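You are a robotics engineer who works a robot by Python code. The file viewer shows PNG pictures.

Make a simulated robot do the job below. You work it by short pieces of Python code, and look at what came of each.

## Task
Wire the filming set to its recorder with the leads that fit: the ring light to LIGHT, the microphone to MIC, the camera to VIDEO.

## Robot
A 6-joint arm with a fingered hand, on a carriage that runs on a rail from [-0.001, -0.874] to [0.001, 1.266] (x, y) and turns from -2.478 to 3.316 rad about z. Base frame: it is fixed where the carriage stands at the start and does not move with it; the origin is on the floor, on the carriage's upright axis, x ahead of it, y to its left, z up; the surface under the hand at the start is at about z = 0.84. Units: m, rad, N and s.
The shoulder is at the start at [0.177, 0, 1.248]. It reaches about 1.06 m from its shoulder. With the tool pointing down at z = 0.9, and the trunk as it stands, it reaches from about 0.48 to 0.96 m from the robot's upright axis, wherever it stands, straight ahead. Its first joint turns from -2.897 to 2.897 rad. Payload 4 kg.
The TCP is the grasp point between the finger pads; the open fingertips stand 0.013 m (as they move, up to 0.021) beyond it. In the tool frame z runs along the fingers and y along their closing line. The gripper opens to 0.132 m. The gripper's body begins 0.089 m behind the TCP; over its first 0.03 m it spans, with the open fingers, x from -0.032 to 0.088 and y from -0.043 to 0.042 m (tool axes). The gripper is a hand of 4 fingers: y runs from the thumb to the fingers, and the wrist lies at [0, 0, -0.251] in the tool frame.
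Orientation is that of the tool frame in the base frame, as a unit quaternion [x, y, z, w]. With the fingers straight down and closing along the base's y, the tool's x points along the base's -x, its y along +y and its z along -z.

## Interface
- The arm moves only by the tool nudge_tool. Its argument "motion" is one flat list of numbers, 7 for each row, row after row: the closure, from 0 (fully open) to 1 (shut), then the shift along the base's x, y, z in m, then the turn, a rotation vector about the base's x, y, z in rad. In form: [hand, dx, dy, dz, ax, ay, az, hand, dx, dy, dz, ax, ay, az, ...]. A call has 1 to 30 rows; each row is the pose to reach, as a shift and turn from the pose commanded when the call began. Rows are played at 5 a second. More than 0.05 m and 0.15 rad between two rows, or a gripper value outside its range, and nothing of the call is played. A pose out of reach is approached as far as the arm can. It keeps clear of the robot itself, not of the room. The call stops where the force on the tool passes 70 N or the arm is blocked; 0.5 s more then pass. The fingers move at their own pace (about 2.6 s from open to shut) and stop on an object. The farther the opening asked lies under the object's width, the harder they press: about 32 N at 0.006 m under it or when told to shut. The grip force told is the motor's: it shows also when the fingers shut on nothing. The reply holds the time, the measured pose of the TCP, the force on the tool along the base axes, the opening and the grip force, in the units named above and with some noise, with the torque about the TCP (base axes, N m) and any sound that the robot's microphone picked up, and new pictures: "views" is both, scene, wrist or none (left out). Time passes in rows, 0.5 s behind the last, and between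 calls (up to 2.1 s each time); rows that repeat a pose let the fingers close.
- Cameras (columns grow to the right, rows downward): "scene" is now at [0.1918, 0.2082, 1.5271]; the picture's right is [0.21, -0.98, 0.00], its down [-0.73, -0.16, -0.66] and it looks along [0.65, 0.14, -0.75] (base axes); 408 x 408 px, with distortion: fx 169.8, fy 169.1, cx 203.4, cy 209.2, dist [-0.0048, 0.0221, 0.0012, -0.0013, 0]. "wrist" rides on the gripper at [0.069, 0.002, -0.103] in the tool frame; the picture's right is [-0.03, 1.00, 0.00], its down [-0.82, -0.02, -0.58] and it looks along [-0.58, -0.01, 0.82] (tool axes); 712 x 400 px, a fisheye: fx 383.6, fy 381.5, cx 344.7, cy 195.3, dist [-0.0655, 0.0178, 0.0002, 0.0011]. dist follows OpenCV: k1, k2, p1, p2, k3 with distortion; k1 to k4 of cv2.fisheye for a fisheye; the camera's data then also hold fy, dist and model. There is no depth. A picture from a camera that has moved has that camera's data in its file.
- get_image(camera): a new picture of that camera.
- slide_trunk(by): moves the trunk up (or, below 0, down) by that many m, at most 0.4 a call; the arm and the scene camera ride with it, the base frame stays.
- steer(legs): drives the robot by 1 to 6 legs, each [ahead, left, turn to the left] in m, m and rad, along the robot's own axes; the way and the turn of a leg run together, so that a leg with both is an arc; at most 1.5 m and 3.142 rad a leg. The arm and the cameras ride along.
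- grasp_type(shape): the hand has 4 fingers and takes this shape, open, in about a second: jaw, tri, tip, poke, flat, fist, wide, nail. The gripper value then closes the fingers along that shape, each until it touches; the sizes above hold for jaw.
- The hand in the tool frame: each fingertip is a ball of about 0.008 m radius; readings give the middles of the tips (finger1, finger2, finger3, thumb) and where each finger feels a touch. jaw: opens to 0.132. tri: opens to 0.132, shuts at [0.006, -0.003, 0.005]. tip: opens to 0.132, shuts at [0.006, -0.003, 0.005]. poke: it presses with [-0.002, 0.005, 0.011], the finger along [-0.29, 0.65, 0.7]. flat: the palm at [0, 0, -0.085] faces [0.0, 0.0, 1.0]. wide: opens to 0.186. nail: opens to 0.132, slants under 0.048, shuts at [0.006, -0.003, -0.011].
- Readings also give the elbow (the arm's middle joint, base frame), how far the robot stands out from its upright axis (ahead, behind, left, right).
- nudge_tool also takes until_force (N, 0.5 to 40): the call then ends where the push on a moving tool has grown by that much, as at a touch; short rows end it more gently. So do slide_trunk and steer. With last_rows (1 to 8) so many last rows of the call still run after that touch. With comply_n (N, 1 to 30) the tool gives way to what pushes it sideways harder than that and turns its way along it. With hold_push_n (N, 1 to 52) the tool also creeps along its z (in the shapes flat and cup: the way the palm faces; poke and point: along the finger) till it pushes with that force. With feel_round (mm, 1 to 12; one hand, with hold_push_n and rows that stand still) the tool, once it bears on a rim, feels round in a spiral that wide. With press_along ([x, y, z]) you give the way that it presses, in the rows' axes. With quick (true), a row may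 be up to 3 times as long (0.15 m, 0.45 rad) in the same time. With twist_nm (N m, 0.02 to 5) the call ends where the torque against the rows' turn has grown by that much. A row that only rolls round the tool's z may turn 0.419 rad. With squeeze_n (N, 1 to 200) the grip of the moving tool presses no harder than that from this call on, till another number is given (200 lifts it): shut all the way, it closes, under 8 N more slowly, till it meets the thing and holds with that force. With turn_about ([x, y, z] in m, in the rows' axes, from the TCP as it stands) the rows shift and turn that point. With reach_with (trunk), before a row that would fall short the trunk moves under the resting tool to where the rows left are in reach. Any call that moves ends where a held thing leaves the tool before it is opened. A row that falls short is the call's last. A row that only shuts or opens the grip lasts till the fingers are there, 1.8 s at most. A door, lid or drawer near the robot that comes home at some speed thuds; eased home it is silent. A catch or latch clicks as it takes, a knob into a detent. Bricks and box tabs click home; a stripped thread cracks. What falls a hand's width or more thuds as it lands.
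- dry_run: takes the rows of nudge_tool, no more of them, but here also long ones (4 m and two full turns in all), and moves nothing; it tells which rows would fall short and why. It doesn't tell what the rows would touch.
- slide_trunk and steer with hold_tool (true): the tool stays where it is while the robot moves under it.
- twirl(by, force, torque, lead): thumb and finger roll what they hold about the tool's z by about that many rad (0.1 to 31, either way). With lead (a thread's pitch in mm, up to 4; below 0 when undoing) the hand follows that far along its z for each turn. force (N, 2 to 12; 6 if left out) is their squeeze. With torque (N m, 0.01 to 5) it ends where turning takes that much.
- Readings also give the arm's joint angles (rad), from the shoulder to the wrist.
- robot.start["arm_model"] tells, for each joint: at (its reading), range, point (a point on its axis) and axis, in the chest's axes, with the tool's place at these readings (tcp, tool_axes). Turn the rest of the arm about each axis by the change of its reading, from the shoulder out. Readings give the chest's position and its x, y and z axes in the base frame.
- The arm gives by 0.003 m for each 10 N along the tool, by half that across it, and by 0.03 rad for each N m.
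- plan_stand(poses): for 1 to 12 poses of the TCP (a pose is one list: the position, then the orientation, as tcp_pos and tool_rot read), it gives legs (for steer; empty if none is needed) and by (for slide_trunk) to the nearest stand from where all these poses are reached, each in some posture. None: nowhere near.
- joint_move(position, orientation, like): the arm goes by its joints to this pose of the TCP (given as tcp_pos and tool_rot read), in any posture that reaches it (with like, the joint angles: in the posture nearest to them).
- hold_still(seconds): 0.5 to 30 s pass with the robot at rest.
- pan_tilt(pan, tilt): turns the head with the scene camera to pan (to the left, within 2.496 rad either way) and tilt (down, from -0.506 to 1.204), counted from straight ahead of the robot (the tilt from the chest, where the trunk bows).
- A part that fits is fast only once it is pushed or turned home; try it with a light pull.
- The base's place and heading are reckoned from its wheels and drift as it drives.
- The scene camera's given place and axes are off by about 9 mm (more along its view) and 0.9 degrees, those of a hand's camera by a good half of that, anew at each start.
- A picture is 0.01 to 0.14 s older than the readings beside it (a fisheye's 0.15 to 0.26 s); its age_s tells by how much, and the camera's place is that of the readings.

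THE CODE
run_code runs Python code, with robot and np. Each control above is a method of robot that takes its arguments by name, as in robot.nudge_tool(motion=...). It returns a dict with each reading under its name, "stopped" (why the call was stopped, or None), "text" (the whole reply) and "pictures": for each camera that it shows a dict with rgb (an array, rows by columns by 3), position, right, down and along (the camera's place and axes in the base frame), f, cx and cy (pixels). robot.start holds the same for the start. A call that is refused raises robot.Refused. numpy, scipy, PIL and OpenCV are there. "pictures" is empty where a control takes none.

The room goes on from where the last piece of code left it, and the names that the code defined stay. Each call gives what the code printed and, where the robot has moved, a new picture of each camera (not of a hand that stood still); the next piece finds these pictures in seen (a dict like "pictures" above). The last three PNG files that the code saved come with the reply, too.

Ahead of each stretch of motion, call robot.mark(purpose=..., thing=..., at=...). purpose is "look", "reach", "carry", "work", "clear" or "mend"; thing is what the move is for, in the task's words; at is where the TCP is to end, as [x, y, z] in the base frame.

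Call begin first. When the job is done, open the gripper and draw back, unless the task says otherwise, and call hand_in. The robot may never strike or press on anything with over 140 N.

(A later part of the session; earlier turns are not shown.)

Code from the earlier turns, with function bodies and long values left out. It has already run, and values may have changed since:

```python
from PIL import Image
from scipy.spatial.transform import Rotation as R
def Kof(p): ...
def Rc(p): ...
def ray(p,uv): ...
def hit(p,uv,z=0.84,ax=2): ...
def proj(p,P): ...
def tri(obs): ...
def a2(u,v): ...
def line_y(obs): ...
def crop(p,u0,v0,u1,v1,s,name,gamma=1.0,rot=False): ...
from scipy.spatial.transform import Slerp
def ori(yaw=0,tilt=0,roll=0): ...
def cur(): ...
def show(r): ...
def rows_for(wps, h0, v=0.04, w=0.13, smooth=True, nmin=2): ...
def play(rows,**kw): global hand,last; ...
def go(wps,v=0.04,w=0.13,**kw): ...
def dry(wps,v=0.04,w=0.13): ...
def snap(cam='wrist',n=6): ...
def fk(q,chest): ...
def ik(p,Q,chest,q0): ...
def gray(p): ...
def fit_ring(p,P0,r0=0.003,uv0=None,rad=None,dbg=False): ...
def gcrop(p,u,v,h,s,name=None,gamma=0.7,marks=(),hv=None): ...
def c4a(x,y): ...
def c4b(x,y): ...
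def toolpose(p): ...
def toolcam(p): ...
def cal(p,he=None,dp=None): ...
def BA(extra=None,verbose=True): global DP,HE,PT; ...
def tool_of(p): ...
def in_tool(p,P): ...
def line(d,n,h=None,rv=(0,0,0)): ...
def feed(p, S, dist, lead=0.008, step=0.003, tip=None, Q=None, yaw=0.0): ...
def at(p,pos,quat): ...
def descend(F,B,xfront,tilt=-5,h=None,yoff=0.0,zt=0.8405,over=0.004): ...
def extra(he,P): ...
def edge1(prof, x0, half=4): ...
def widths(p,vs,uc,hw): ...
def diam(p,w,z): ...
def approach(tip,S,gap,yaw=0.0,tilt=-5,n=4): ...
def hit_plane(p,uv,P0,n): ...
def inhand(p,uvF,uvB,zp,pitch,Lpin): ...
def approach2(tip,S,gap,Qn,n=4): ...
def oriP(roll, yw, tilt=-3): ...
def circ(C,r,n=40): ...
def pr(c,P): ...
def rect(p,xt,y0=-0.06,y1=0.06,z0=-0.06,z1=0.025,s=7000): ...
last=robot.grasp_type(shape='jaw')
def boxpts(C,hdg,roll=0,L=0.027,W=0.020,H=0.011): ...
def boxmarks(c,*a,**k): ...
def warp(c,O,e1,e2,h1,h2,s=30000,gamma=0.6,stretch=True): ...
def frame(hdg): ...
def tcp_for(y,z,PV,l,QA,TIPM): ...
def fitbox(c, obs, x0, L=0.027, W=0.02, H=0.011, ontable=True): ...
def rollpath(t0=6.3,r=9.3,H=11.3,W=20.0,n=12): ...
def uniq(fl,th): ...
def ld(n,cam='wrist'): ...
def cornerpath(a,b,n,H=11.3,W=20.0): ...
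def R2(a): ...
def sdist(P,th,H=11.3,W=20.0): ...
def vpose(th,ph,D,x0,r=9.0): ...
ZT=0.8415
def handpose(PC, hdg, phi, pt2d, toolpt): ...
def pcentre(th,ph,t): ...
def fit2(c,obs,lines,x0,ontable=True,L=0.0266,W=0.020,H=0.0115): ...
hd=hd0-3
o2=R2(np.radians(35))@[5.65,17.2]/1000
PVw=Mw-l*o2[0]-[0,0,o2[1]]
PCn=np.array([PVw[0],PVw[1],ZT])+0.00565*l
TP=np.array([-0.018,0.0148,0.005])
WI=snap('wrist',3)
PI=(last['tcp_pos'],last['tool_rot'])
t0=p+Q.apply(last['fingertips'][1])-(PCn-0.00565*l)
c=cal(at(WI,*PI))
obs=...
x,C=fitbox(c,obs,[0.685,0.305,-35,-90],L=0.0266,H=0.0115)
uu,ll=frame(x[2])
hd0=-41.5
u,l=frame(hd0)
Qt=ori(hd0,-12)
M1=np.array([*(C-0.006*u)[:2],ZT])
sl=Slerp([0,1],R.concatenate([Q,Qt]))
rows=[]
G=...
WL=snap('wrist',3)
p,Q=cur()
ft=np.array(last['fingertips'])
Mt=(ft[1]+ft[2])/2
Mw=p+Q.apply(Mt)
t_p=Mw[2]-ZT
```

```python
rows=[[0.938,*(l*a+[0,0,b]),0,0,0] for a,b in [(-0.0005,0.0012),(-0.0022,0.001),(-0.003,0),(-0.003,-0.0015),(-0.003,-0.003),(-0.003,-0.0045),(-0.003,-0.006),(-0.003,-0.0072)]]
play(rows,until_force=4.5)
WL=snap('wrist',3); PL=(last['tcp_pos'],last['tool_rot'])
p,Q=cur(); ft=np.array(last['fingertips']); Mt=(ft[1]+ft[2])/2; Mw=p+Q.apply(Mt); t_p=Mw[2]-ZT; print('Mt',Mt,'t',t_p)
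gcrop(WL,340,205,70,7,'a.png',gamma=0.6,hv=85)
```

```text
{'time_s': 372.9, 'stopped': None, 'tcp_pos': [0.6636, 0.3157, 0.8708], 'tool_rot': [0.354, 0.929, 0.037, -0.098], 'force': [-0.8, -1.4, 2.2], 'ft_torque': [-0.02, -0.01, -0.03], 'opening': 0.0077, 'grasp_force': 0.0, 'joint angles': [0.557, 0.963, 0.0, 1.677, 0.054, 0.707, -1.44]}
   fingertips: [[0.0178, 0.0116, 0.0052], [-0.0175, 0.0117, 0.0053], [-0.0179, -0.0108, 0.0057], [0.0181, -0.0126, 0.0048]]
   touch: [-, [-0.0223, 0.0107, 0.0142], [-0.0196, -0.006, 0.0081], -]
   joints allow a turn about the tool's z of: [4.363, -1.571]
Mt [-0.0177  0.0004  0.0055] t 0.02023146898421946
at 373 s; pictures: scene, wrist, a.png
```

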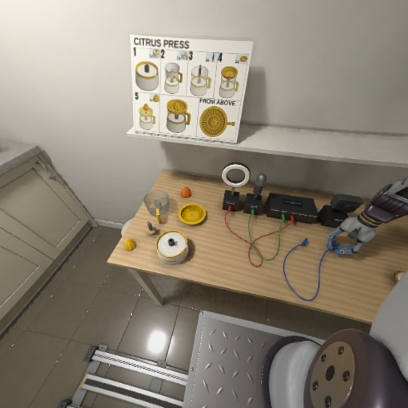

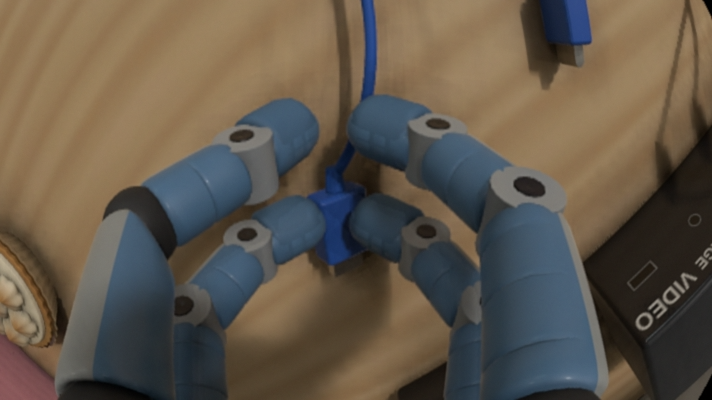

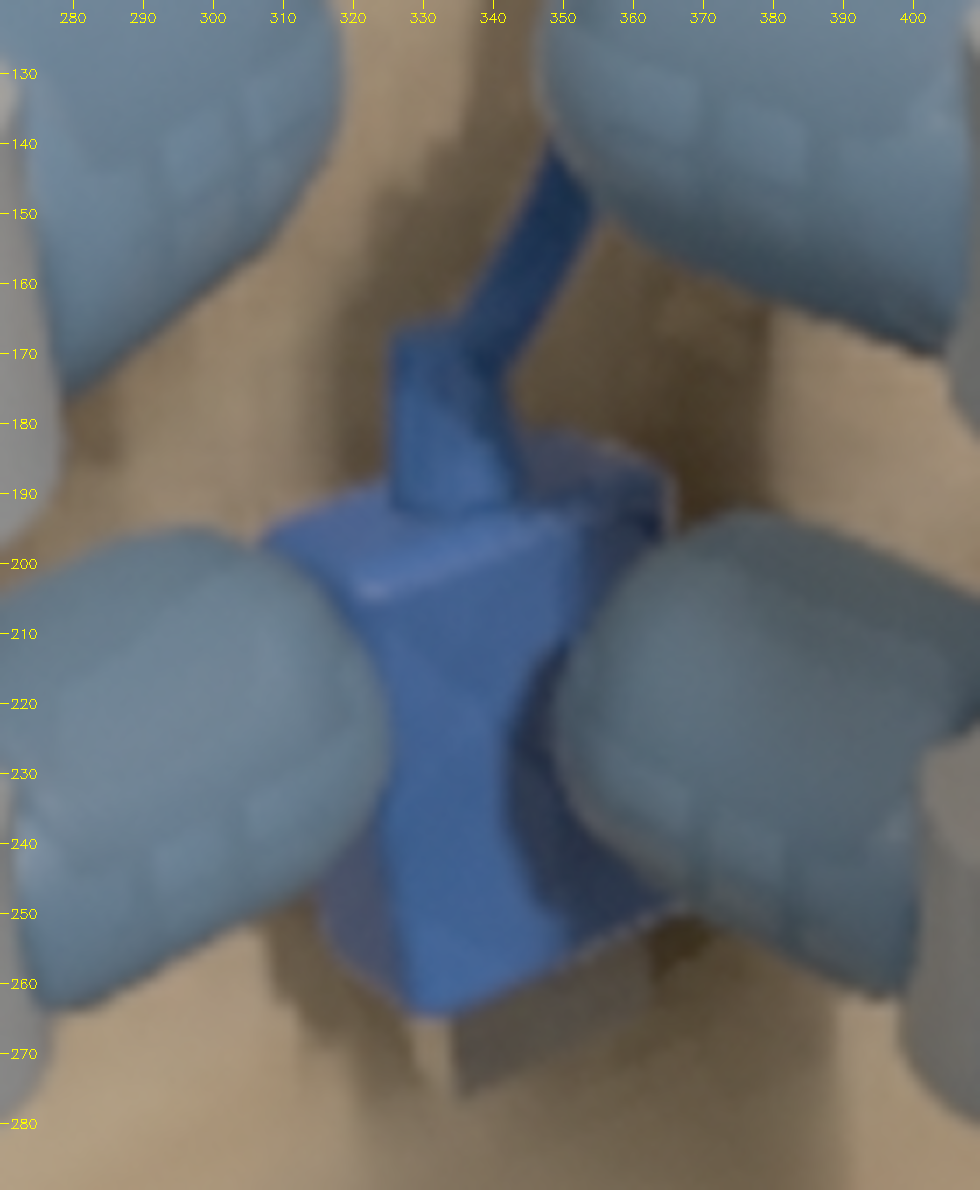

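```python
c=cal(at(WL,*PL))
obs=[((-1,-1,-1),(306,196)),((-1,-1,1),(322,205.5)),((-1,1,1),(366.5,188.5)),((1,-1,-1),(315.5,255)),((1,-1,1),(331,266)),((-1,1,-1),(350,179.5))]
x,C=fit2(c,obs,[((1,-1,1),(1,1,1),(365,250))],[0.68,0.30,-35,-35])
p,Q=cur(); V=boxpts(C,x[2],x[3],L=0.0266,H=0.0115); print((Q.inv().apply(V-p)*1000).round(1))
gcrop(WL,340,220,60,8,'a.png',gamma=0.6,hv=70,marks=boxmarks(c,C,x[2],x[3],L=0.0266,H=0.0115))
```

```text
[  0.6805   0.3019 -36.8408 -34.6985] 1.8
[[-13.4 -11.6  17. ]
 [-10.9  -5.1   7.9]
 [-14.4   4.8  28.4]
 [-11.9  11.3  19.3]
 [-39.3  -9.3  11.5]
 [-36.8  -2.8   2.3]
 [-40.3   7.   22.9]
 [-37.8  13.6  13.8]]
at 373 s; pictures: a.png
```

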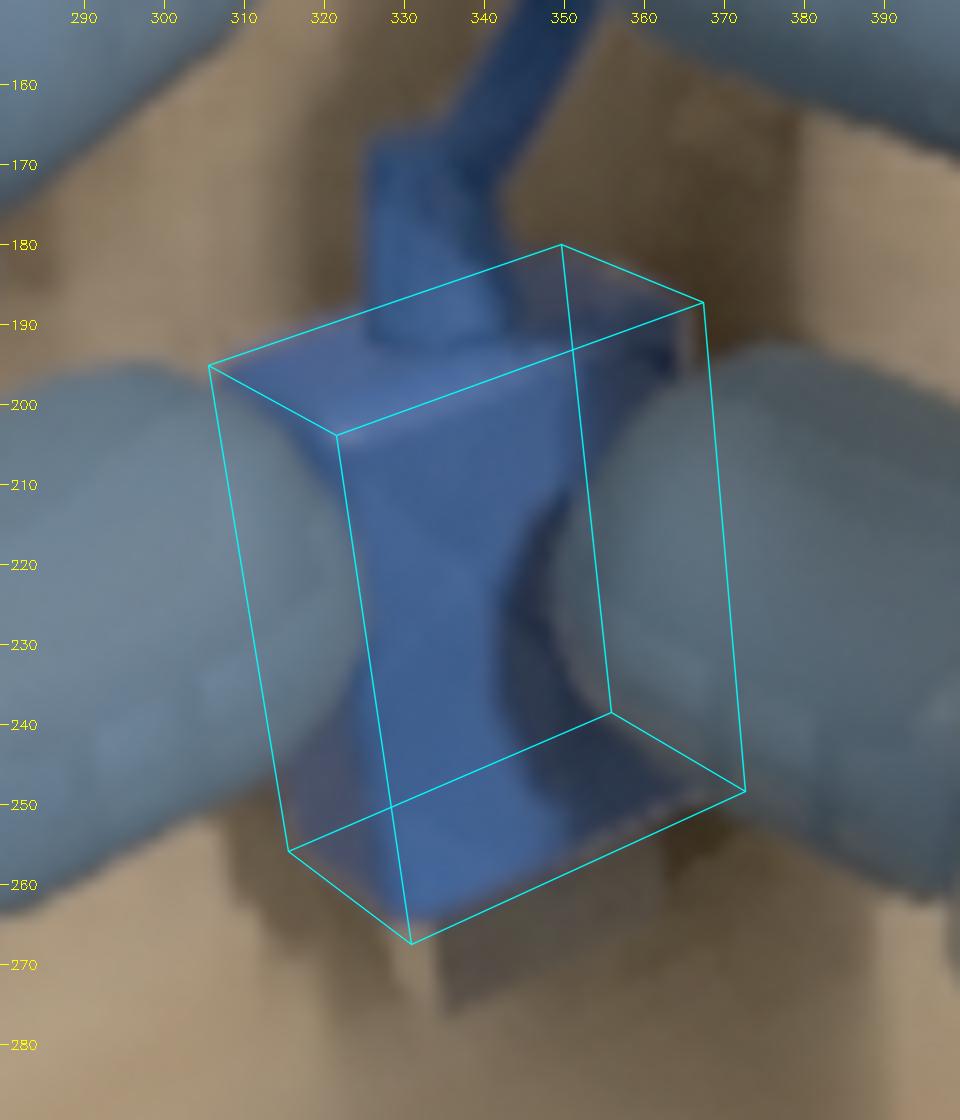

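```python
hd=-38; u,l=frame(hd)
play([[0.968,*(l*a+[0,0,b]),0,0,0] for a,b in [(-0.0015,0.0018),(-0.0025,0.003),(-0.0025,0.003)]],squeeze_n=8)
WM=snap('wrist',2); PM=(last['tcp_pos'],last['tool_rot'])
gcrop(WM,340,220,60,8,'a.png',gamma=0.6,hv=70)
```

```text
{'time_s': 373.9, 'stopped': None, 'tcp_pos': [0.6629, 0.3123, 0.8733], 'tool_rot': [0.354, 0.929, 0.038, -0.098], 'force': [-0.7, 0.1, 0.7], 'ft_torque': [0.02, 0.0, 0.01], 'opening': 0.0052, 'grasp_force': 0.0, 'joint angles': [0.56, 0.96, 0.0, 1.681, 0.054, 0.709, -1.443]}
   fingertips: [[0.0178, 0.0099, 0.0049], [-0.018, 0.0106, 0.0061], [-0.0179, -0.0108, 0.0057], [0.0183, -0.01, 0.0045]]
   touch: [-, -, [-0.0189, -0.0044, 0.0108], -]
   joints allow a turn about the tool's z of: [4.363, -1.571]
at 374 s; pictures: scene, wrist, a.png
```

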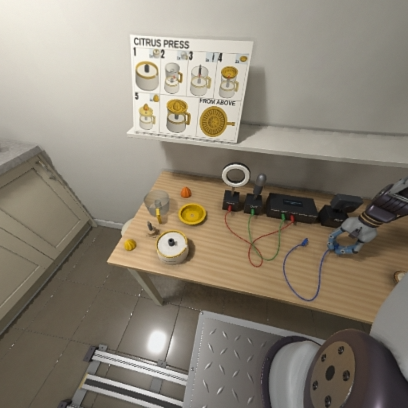

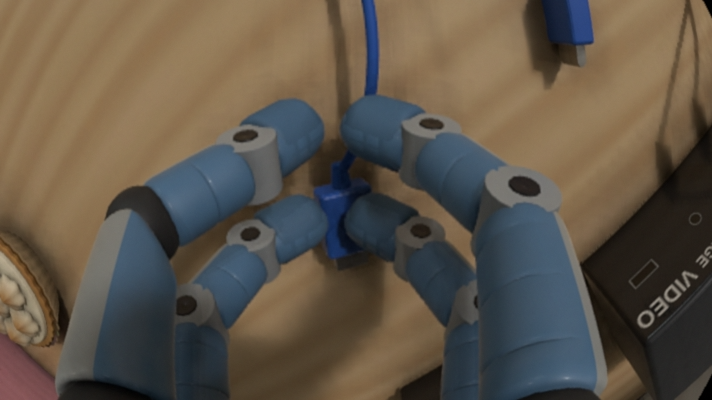

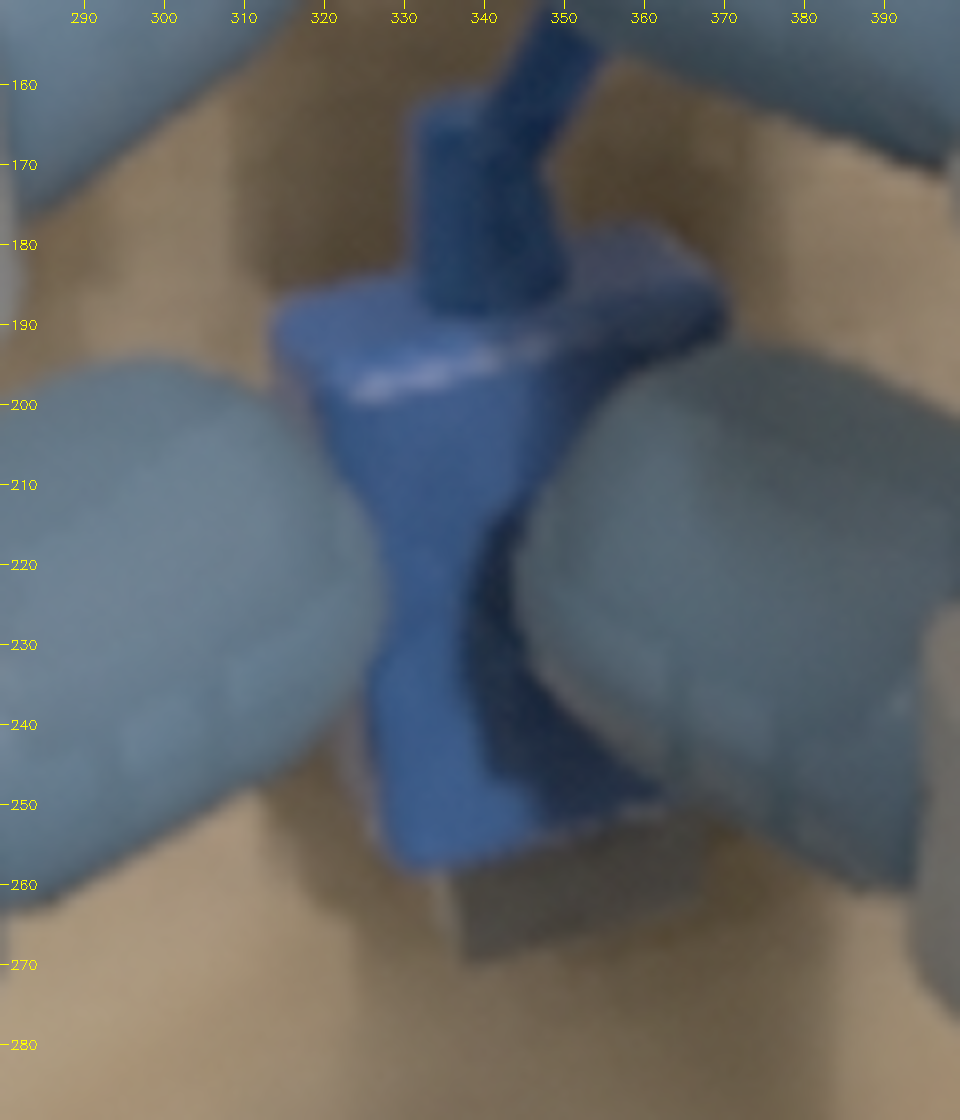

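```python
c=cal(at(WM,*PM))
obs=[((-1,-1,-1),(312.5,187)),((-1,-1,1),(322,200.5)),((-1,1,1),(371.5,187.5)),((1,-1,1),(329.5,260)),((-1,1,-1),(360,176.5))]
x,C=fit2(c,obs,[((1,-1,1),(1,1,1),(360,250.5))],[0.68,0.30,-35,-20])
p,Q=cur(); V=boxpts(C,x[2],x[3],L=0.0266,H=0.0115); print((Q.inv().apply(V-p)*1000).round(1))
gcrop(WM,340,220,60,8,'a.png',gamma=0.6,hv=70,marks=boxmarks(c,C,x[2],x[3],L=0.0266,H=0.0115))
```

```text
[  0.681    0.2998 -37.7184 -21.4032] 2.4
[[-14.6  -9.6  23.5]
 [-12.1  -5.4  13.1]
 [-14.9   8.9  30.9]
 [-12.3  13.1  20.5]
 [-40.5  -7.8  17.9]
 [-38.   -3.6   7.5]
 [-40.8  10.8  25.3]
 [-38.3  15.   14.9]]
at 374 s; pictures: a.png
```

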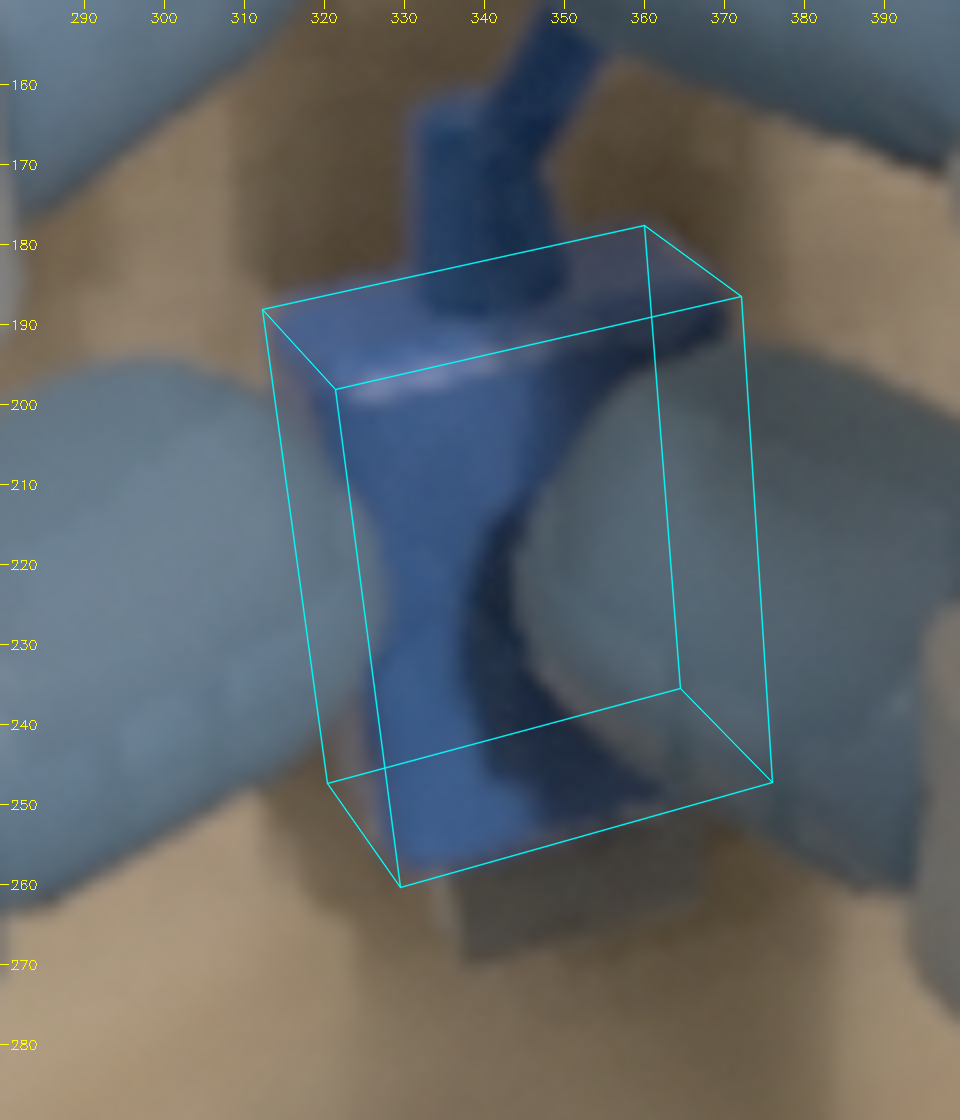

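```python
p,Q=cur(); hd=-38; u,l=frame(hd); TP=np.array([-0.0225,0.0096,0.0145]); Pw=p+Q.apply(TP); rows=[]
for a,b,ph in [(-0.0015,-0.0005,-2),(-0.003,-0.0018,-4),(-0.0038,-0.003,-5),(-0.004,-0.0038,-5),(-0.004,-0.004,-5),(-0.004,-0.004,-5)]:
    Qn=R.from_rotvec(u*np.radians(ph))*Q; G=Pw+a*l+[0,0,b]-Qn.apply(TP); rows.append([0.968,*(G-p),*(Qn*Q.inv()).as_rotvec()])
play(rows,hold_push_n=5,press_along=[0,0,-1])
WM=snap('wrist',3); PM=(last['tcp_pos'],last['tool_rot'])
gcrop(WM,340,220,60,8,'a.png',gamma=0.6,hv=70)
```

```text
{'time_s': 375.8, 'stopped': None, 'tcp_pos': [0.6617, 0.3119, 0.8691], 'tool_rot': [0.356, 0.928, -0.004, -0.109], 'force': [0.2, 0.8, 7.2], 'ft_torque': [-0.03, -0.11, -0.01], 'opening': 0.0055, 'grasp_force': 0.0, 'joint angles': [0.527, 0.969, 0.0, 1.67, -0.065, 0.717, -1.306]}
   fingertips: [[0.0178, 0.0099, 0.0049], [-0.0185, 0.0084, 0.0038], [-0.0183, -0.0114, 0.0061], [0.0183, -0.01, 0.0045]]
   touch: [-, [-0.0221, 0.0049, 0.0125], -, -]
   joints allow a turn about the tool's z of: [4.189, -1.571]
at 376 s; pictures: scene, wrist, a.png
```

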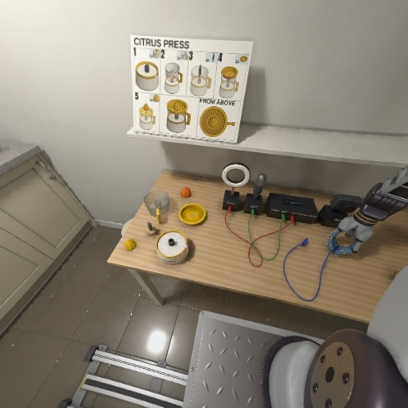

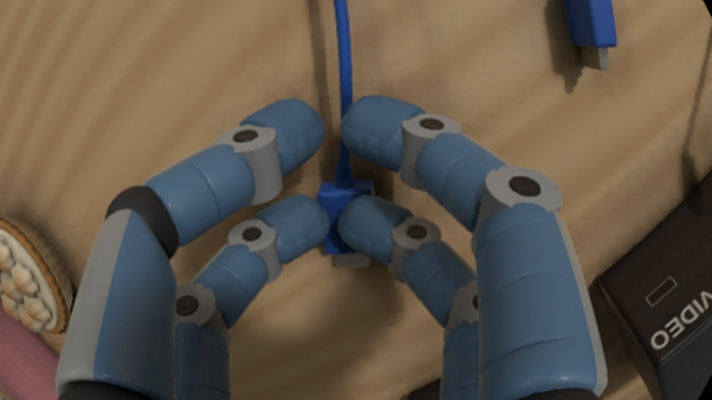

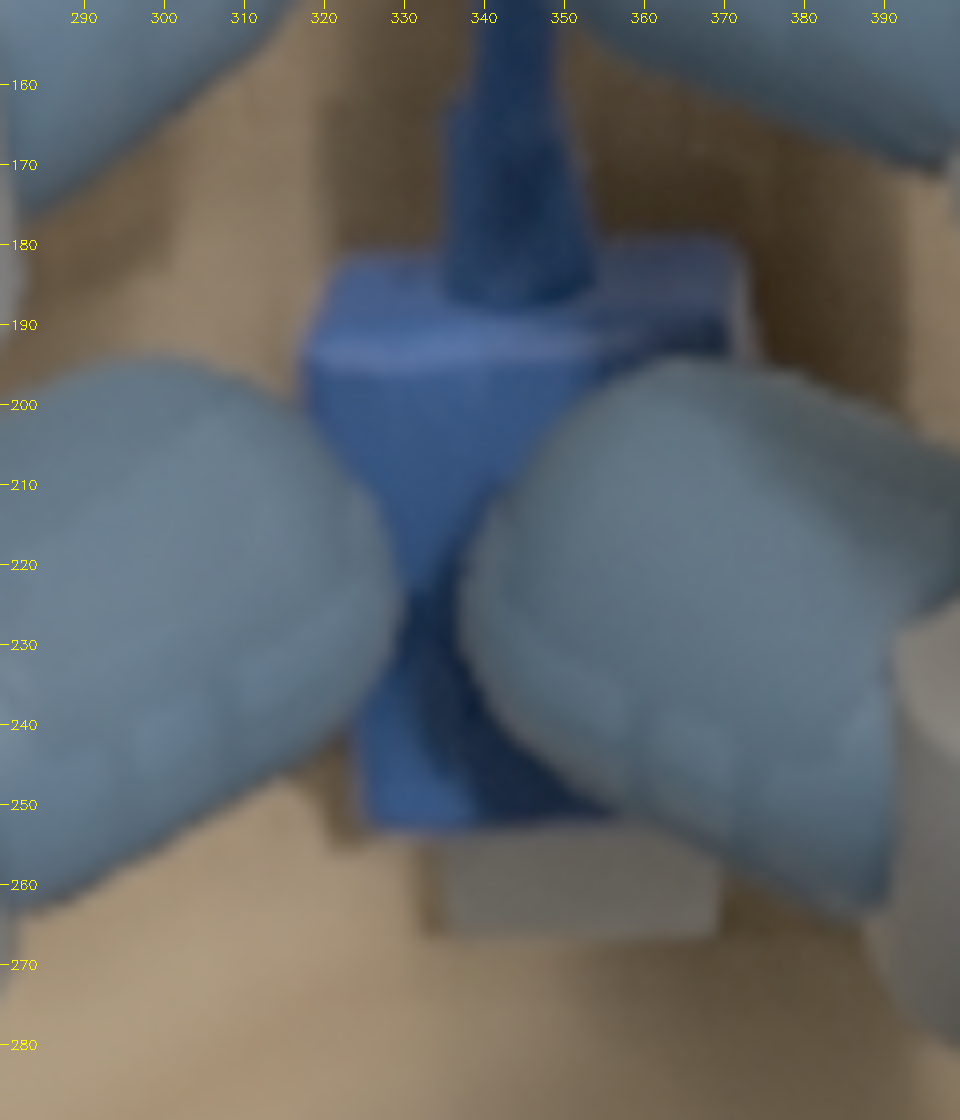

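```python
c=cal(at(WM,*PM))
obs=[((-1,-1,-1),(321.5,181)),((-1,-1,1),(317,194.5)),((1,-1,1),(325,253.5)),((-1,1,-1),(372.5,178))]
x,C=fit2(c,obs,[((1,-1,1),(1,1,1),(355,252.3)),((-1,-1,1),(-1,1,1),(352,193))],[0.68,0.30,-38,0])
play([[0.968,*(l*a+[0,0,b]),0,0,0] for a,b in [(0,0.0025),(0.0005,0.0047),(0.0015,0.006),(0.002,0.0065)]])
WN=snap('wrist',3); PN=(last['tcp_pos'],last['tool_rot']); c=cal(at(WN,*PN))
gcrop(WN,340,220,60,8,'a.png',gamma=0.6,hv=70,marks=boxmarks(c,C,x[2],0,L=0.0266,H=0.0115))
```

```text
[  0.6789   0.2996 -37.3597  -0.    ] 1.8
{'time_s': 377.1, 'stopped': None, 'tcp_pos': [0.6623, 0.3137, 0.8744], 'tool_rot': [0.357, 0.927, -0.003, -0.112], 'force': [-1.0, -0.3, -0.3], 'ft_torque': [0.01, 0.02, -0.01], 'opening': 0.0055, 'grasp_force': 0.1, 'joint angles': [0.525, 0.962, 0.0, 1.672, -0.061, 0.728, -1.306]}
   fingertips: [[0.0178, 0.0099, 0.0049], [-0.0177, 0.0127, 0.0056], [-0.0183, -0.0114, 0.0061], [0.0183, -0.01, 0.0045]]
   joints allow a turn about the tool's z of: [4.189, -1.571]
at 377 s; pictures: scene, wrist, a.png
```

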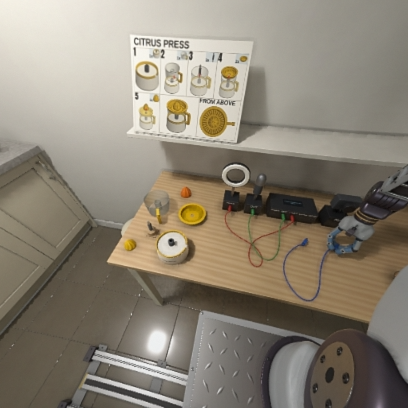

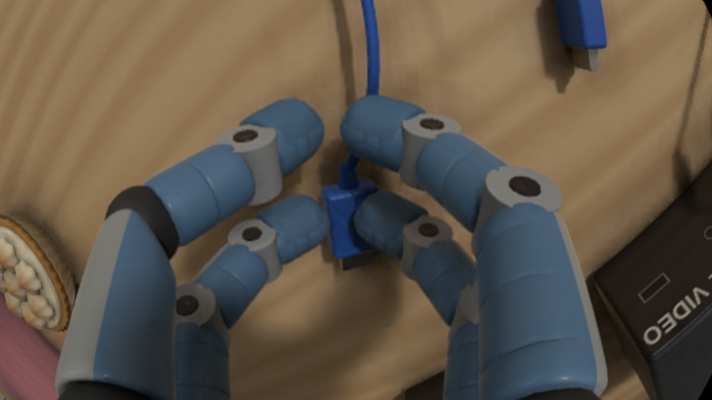

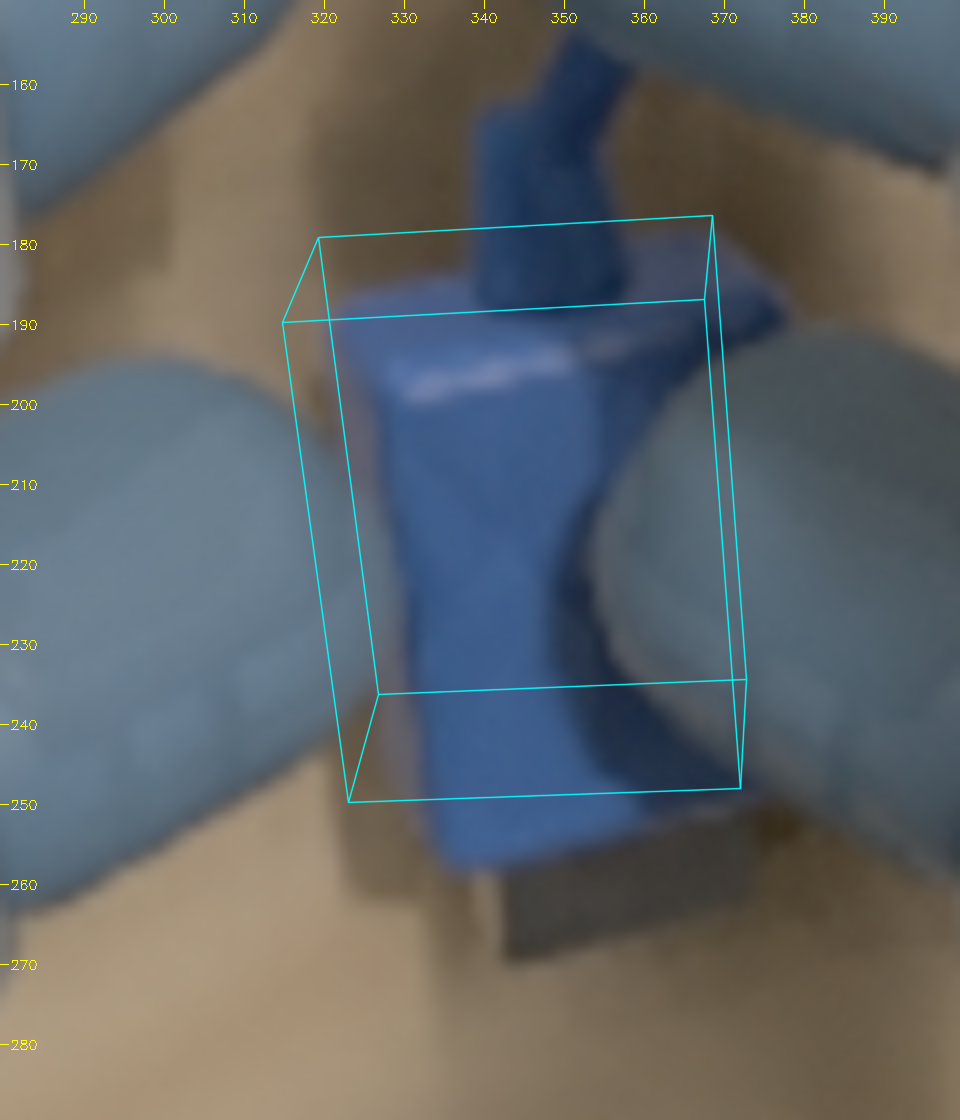

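```python
p,Q=cur(); TP=np.array([-0.0225,0.0115,0.0145]); Pw=p+Q.apply(TP); rows=[]
for a,b,ph in [(-0.002,-0.0005,-2),(-0.0038,-0.0015,-4),(-0.005,-0.0025,-5),(-0.0052,-0.003,-5),(-0.0052,-0.003,-5)]:
    Qn=R.from_rotvec(u*np.radians(ph))*Q; G=Pw+a*l+[0,0,b]-Qn.apply(TP); rows.append([0.968,*(G-p),*(Qn*Q.inv()).as_rotvec()])
play(rows,hold_push_n=3,press_along=[0,0,-1])
W_a=snap('wrist',2)
play([[1,*(l*a),0,0,0] for a in (0.002,0.003,0.003)],squeeze_n=12)
WM=snap('wrist',3); PM=(last['tcp_pos'],last['tool_rot'])
Image.fromarray(np.hstack([gcrop(W_a,345,220,55,7,gamma=0.6,hv=70),gcrop(WM,345,220,55,7,gamma=0.6,hv=70)])).save('a.png')
```

```text
{'time_s': 378.7, 'stopped': None, 'tcp_pos': [0.6606, 0.3117, 0.8705], 'tool_rot': [0.36, 0.923, -0.047, -0.125], 'force': [0.6, -1.3, 2.8], 'ft_torque': [-0.01, -0.05, 0.01], 'opening': 0.0053, 'grasp_force': 0.0, 'joint angles': [0.492, 0.977, 0.0, 1.655, -0.175, 0.756, -1.171]}
   fingertips: [[0.0178, 0.0099, 0.0049], [-0.0181, 0.0093, 0.0044], [-0.0183, -0.0114, 0.0061], [0.0183, -0.01, 0.0045]]
   touch: [-, [-0.0235, 0.007, 0.0142], -, -]
   joints allow a turn about the tool's z of: [4.189, -1.745]
{'time_s': 379.8, 'stopped': None, 'tcp_pos': [0.6631, 0.314, 0.8719], 'tool_rot': [0.36, 0.923, -0.047, -0.124], 'force': [1.3, 1.8, 4.6], 'ft_torque': [0.0, -0.09, 0.06], 'opening': 0.0, 'grasp_force': 11.7, 'joint angles': [0.489, 0.977, 0.0, 1.655, -0.175, 0.756, -1.168]}
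   fingertips: [[0.0184, 0.0055, 0.0064], [-0.0179, 0.0058, 0.0062], [-0.0182, -0.0061, 0.0069], [0.0179, -0.0057, 0.007]]
   joints allow a turn about the tool's z of: [4.189, -1.745]
at 381 s; pictures: scene, wrist, a.png
```

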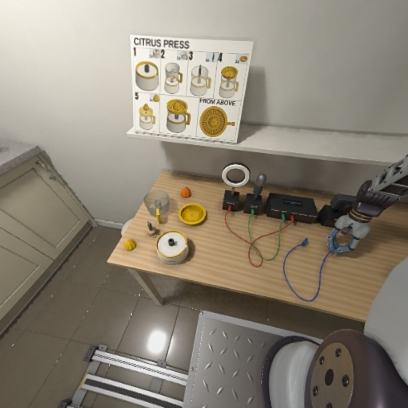

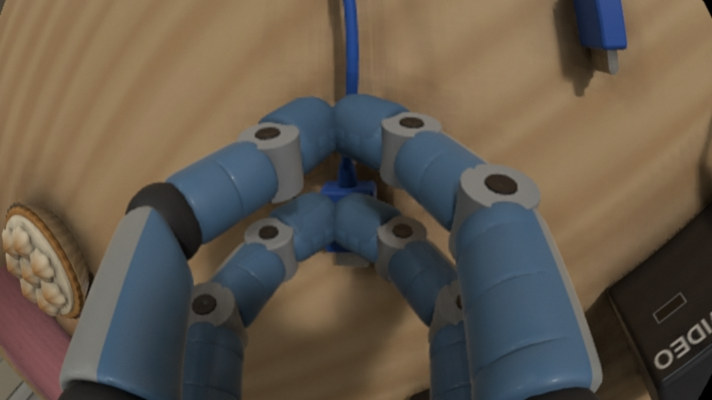

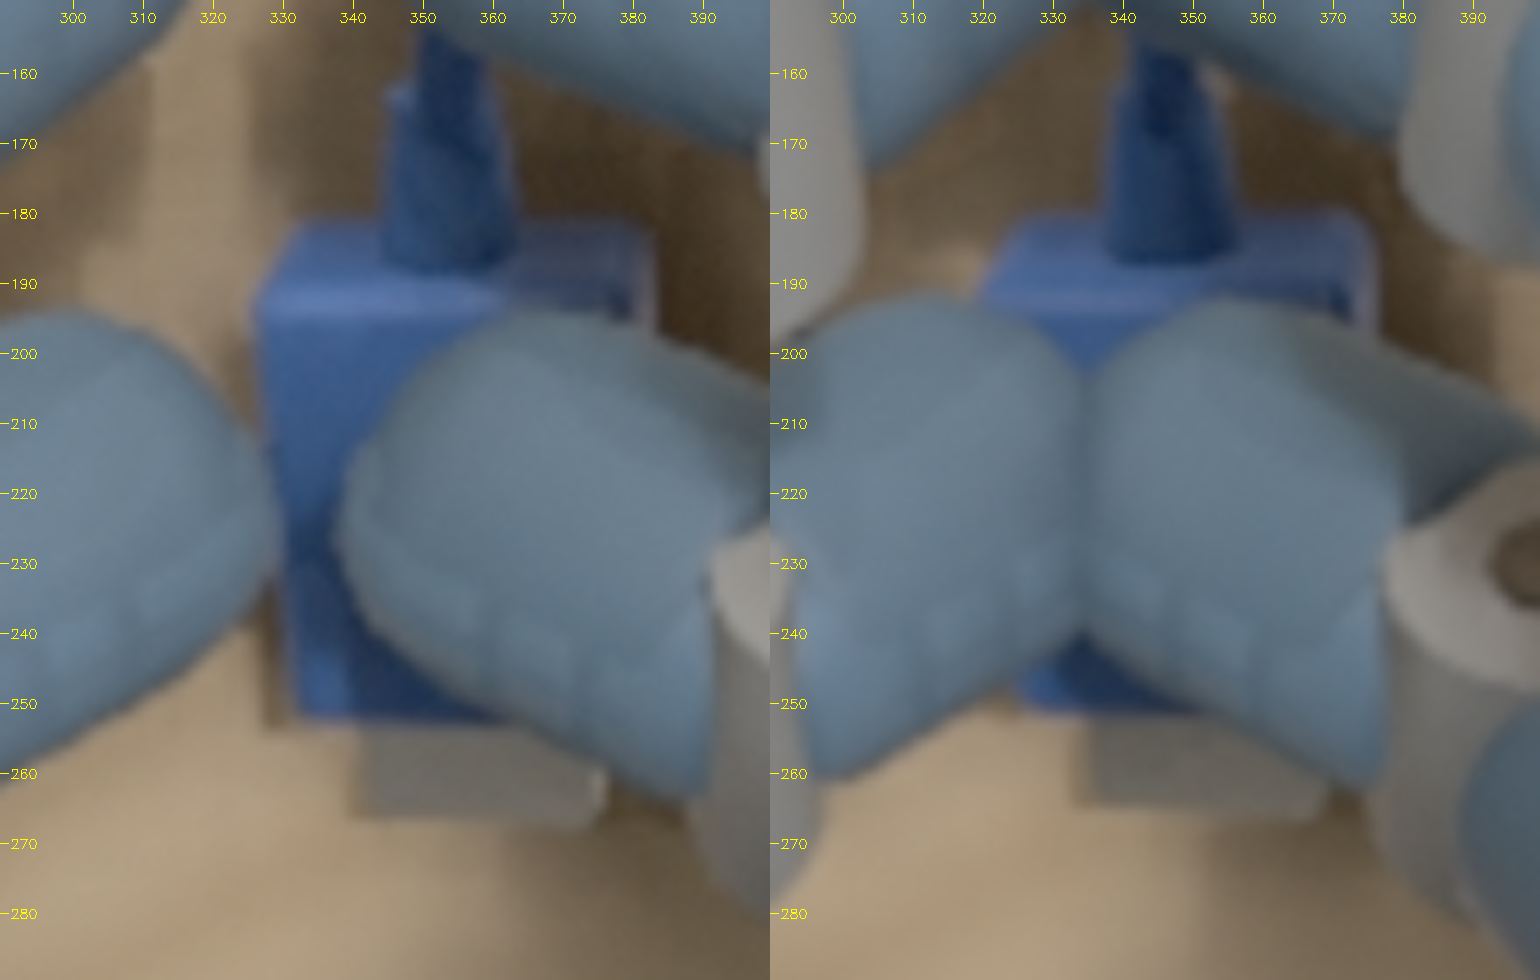

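```python
p,Q=cur(); TP=np.array([-0.0225,0.0,0.0155]); Pw=p+Q.apply(TP); rows=[]
for a,b,ph in [(0.001,0,3),(0.0025,-0.0003,7),(0.0038,-0.0005,11),(0.0045,-0.0003,14),(0.0045,-0.0003,14)]:
    Qn=R.from_rotvec(u*np.radians(ph))*Q; G=Pw+a*l+[0,0,b]-Qn.apply(TP); rows.append([1,*(G-p),*(Qn*Q.inv()).as_rotvec()])
play(rows,hold_push_n=3.5,press_along=[0,0,-1])
WM=snap('wrist',3); PM=(last['tcp_pos'],last['tool_rot']); c=cal(at(WM,*PM))
gcrop(WM,340,220,60,8,'a.png',gamma=0.6,hv=70)
```

```text
{'time_s': 384.4, 'stopped': None, 'tcp_pos': [0.6618, 0.3132, 0.8729], 'tool_rot': [0.35, 0.93, 0.067, -0.087], 'force': [-1.7, -1.1, 7.5], 'ft_torque': [-0.12, -0.06, -0.07], 'opening': 0.0, 'grasp_force': 12.3, 'joint angles': [0.588, 0.958, 0.0, 1.689, 0.143, 0.7, -1.552]}
   fingertips: [[0.017, 0.0054, 0.0069], [-0.0179, 0.0058, 0.0062], [-0.0181, -0.0049, 0.0069], [0.018, -0.0049, 0.0068]]
   joints allow a turn about the tool's z of: [4.538, -1.396]
at 386 s; pictures: scene, wrist, a.png
```

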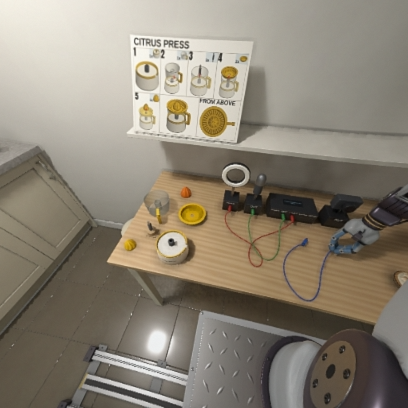

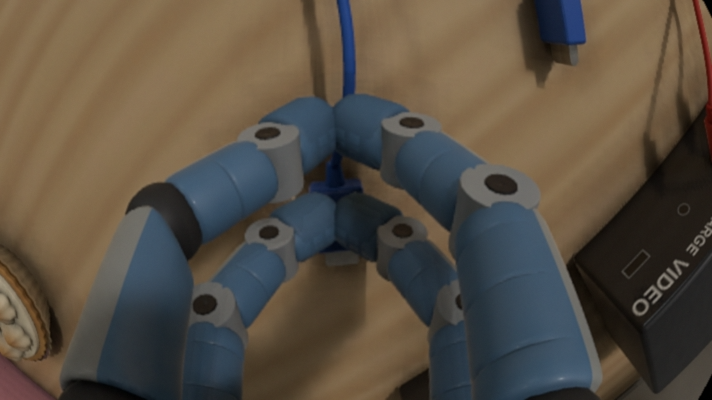

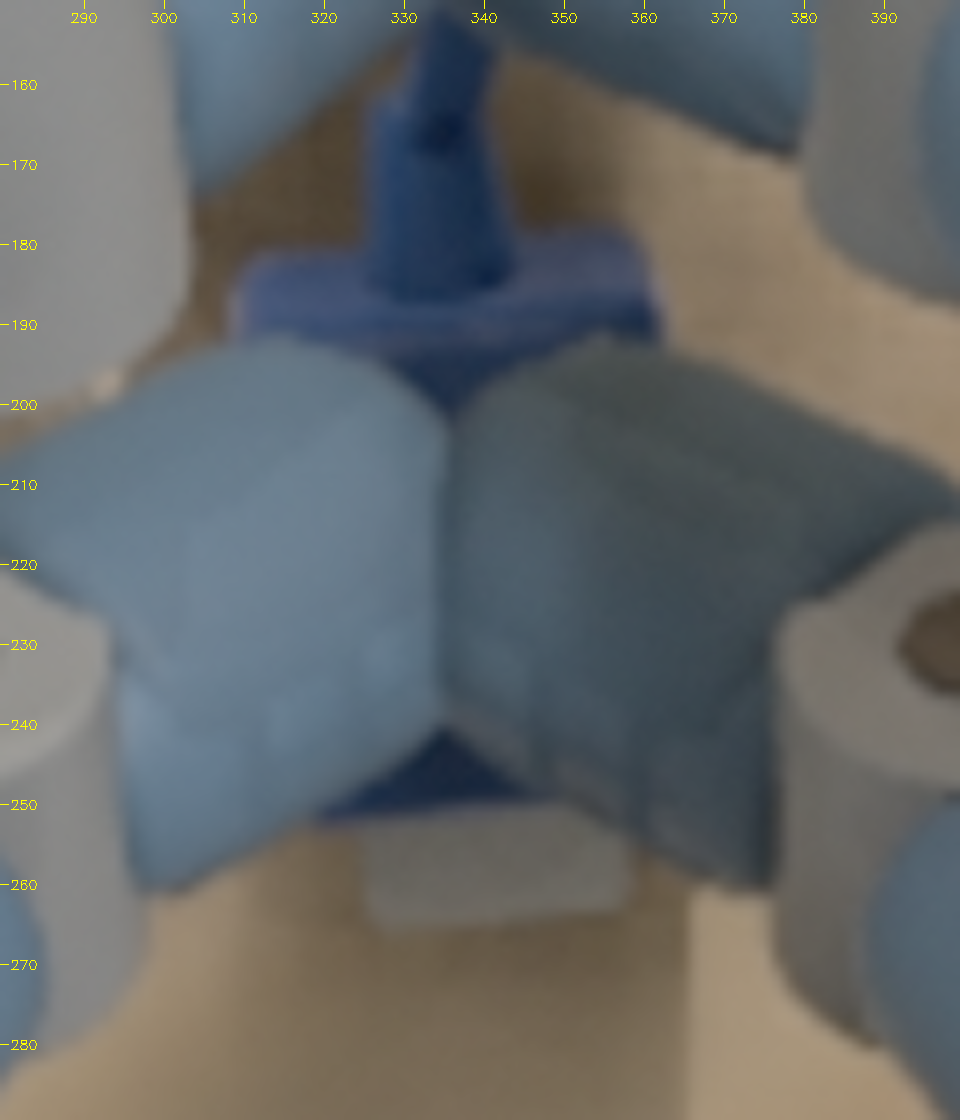

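```python
play([[1,*(l*0.0015),0,0,0],[0.95,*(l*0.002+[0,0,-0.001]),0,0,0],[0.95,*(l*0.002+[0,0,-0.002]),0,0,0],[0.95,*(l*0.002+[0,0,-0.002]),0,0,0]],hold_push_n=8,press_along=[0,0,-1],squeeze_n=8)
WM=snap('wrist',2); PM=(last['tcp_pos'],last['tool_rot']); c=cal(at(WM,*PM))
gcrop(WM,340,220,60,8,'a.png',gamma=0.6,hv=70)
```

```text
{'time_s': 389.1, 'stopped': None, 'tcp_pos': [0.6638, 0.3139, 0.8695], 'tool_rot': [0.349, 0.931, 0.068, -0.087], 'force': [-1.0, 0.5, 5.9], 'ft_torque': [-0.09, -0.05, 0.0], 'opening': 0.0068, 'grasp_force': 0.0, 'joint angles': [0.586, 0.963, 0.0, 1.686, 0.147, 0.695, -1.553]}
   fingertips: [[0.0185, 0.0119, 0.0053], [-0.018, 0.0097, 0.0035], [-0.0177, -0.0099, 0.0027], [0.0179, -0.0114, 0.0045]]
   touch: [-, [-0.0225, 0.0088, 0.0126], [-0.0234, -0.0062, 0.0118], -]
   joints allow a turn about the tool's z of: [4.538, -1.396]
at 389 s; pictures: scene, wrist, a.png
```

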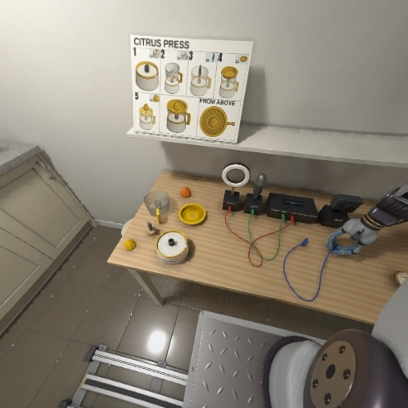

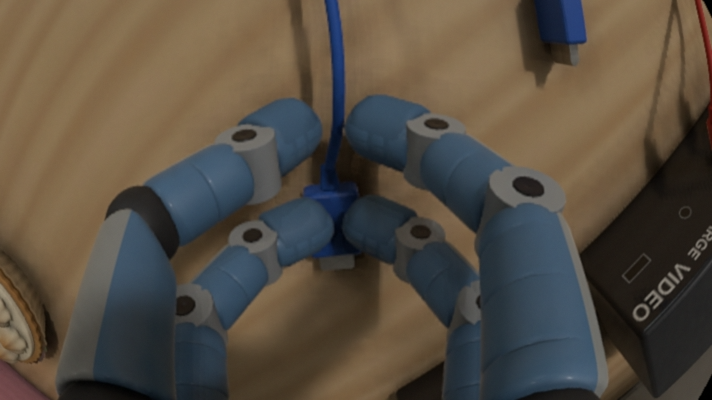

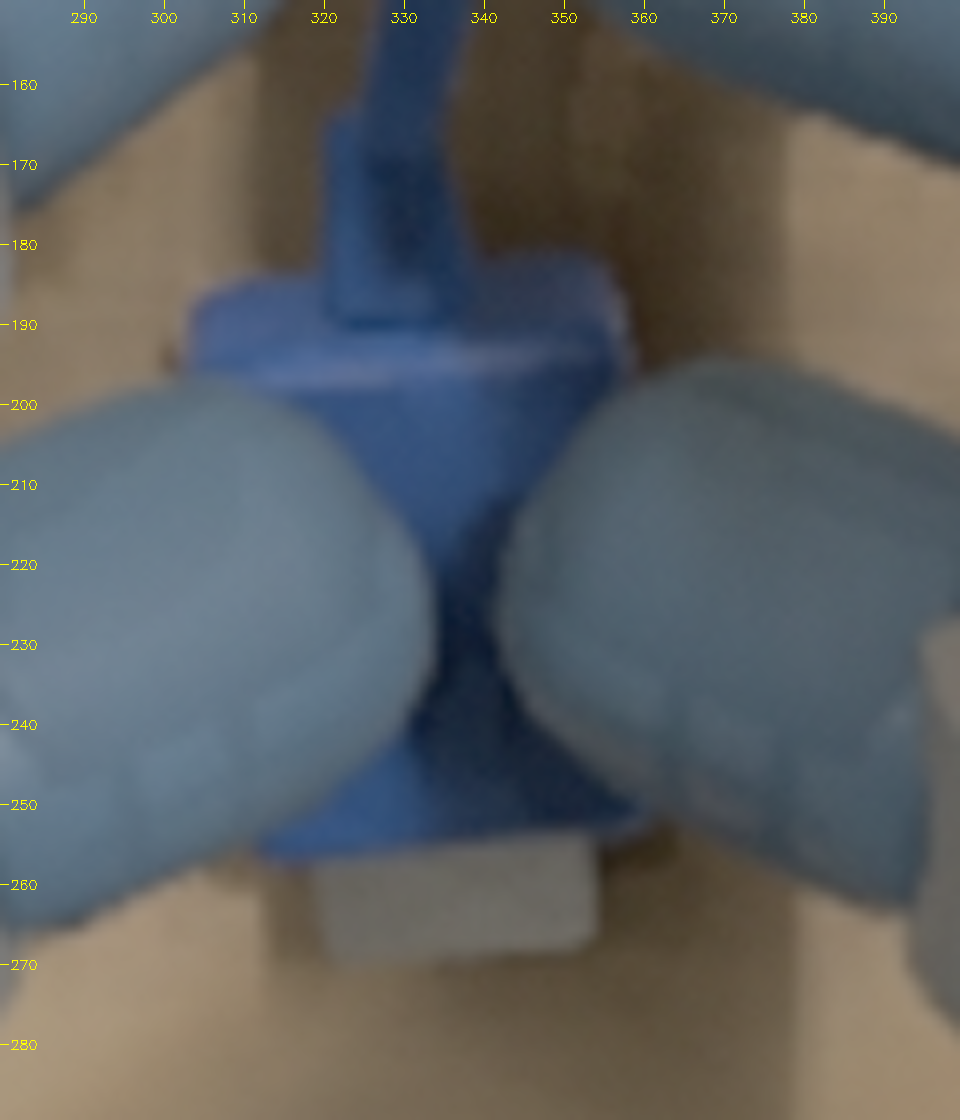

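```python
p,Q=cur(); TP=np.array([-0.0225,0.0,0.012]); Pw=p+Q.apply(TP); rows=[]
for a,b,ph,h in [(0,-0.0012,0,0.95),(-0.0005,-0.002,-1,0.92),(-0.001,-0.0028,-2,0.92),(-0.0015,-0.0035,-3,0.89),(-0.0015,-0.004,-3.5,0.89),(-0.0015,-0.004,-3.5,0.89)]:
    Qn=R.from_rotvec(u*np.radians(ph))*Q; G=Pw+a*l+[0,0,b]-Qn.apply(TP); rows.append([h,*(G-p),*(Qn*Q.inv()).as_rotvec()])
play(rows,hold_push_n=9,press_along=[0,0,-1])
WM=snap('wrist',2); PM=(last['tcp_pos'],last['tool_rot']); c=cal(at(WM,*PM))
gcrop(WM,340,220,60,8,'a.png',gamma=0.6,hv=70)
```

```text
{'time_s': 390.9, 'stopped': None, 'tcp_pos': [0.6632, 0.3152, 0.8651], 'tool_rot': [0.352, 0.93, 0.043, -0.097], 'force': [-0.1, 0.1, 0.3], 'ft_torque': [0.01, -0.03, 0.0], 'opening': 0.0143, 'grasp_force': 0.1, 'joint angles': [0.564, 0.972, 0.0, 1.679, 0.072, 0.698, -1.466]}
   fingertips: [[0.0186, 0.0156, 0.0051], [-0.0179, 0.0155, 0.0047], [-0.0182, -0.0182, 0.0059], [0.0177, -0.0149, 0.0045]]
   joints allow a turn about the tool's z of: [4.363, -1.571]
at 391 s; pictures: scene, wrist, a.png
```

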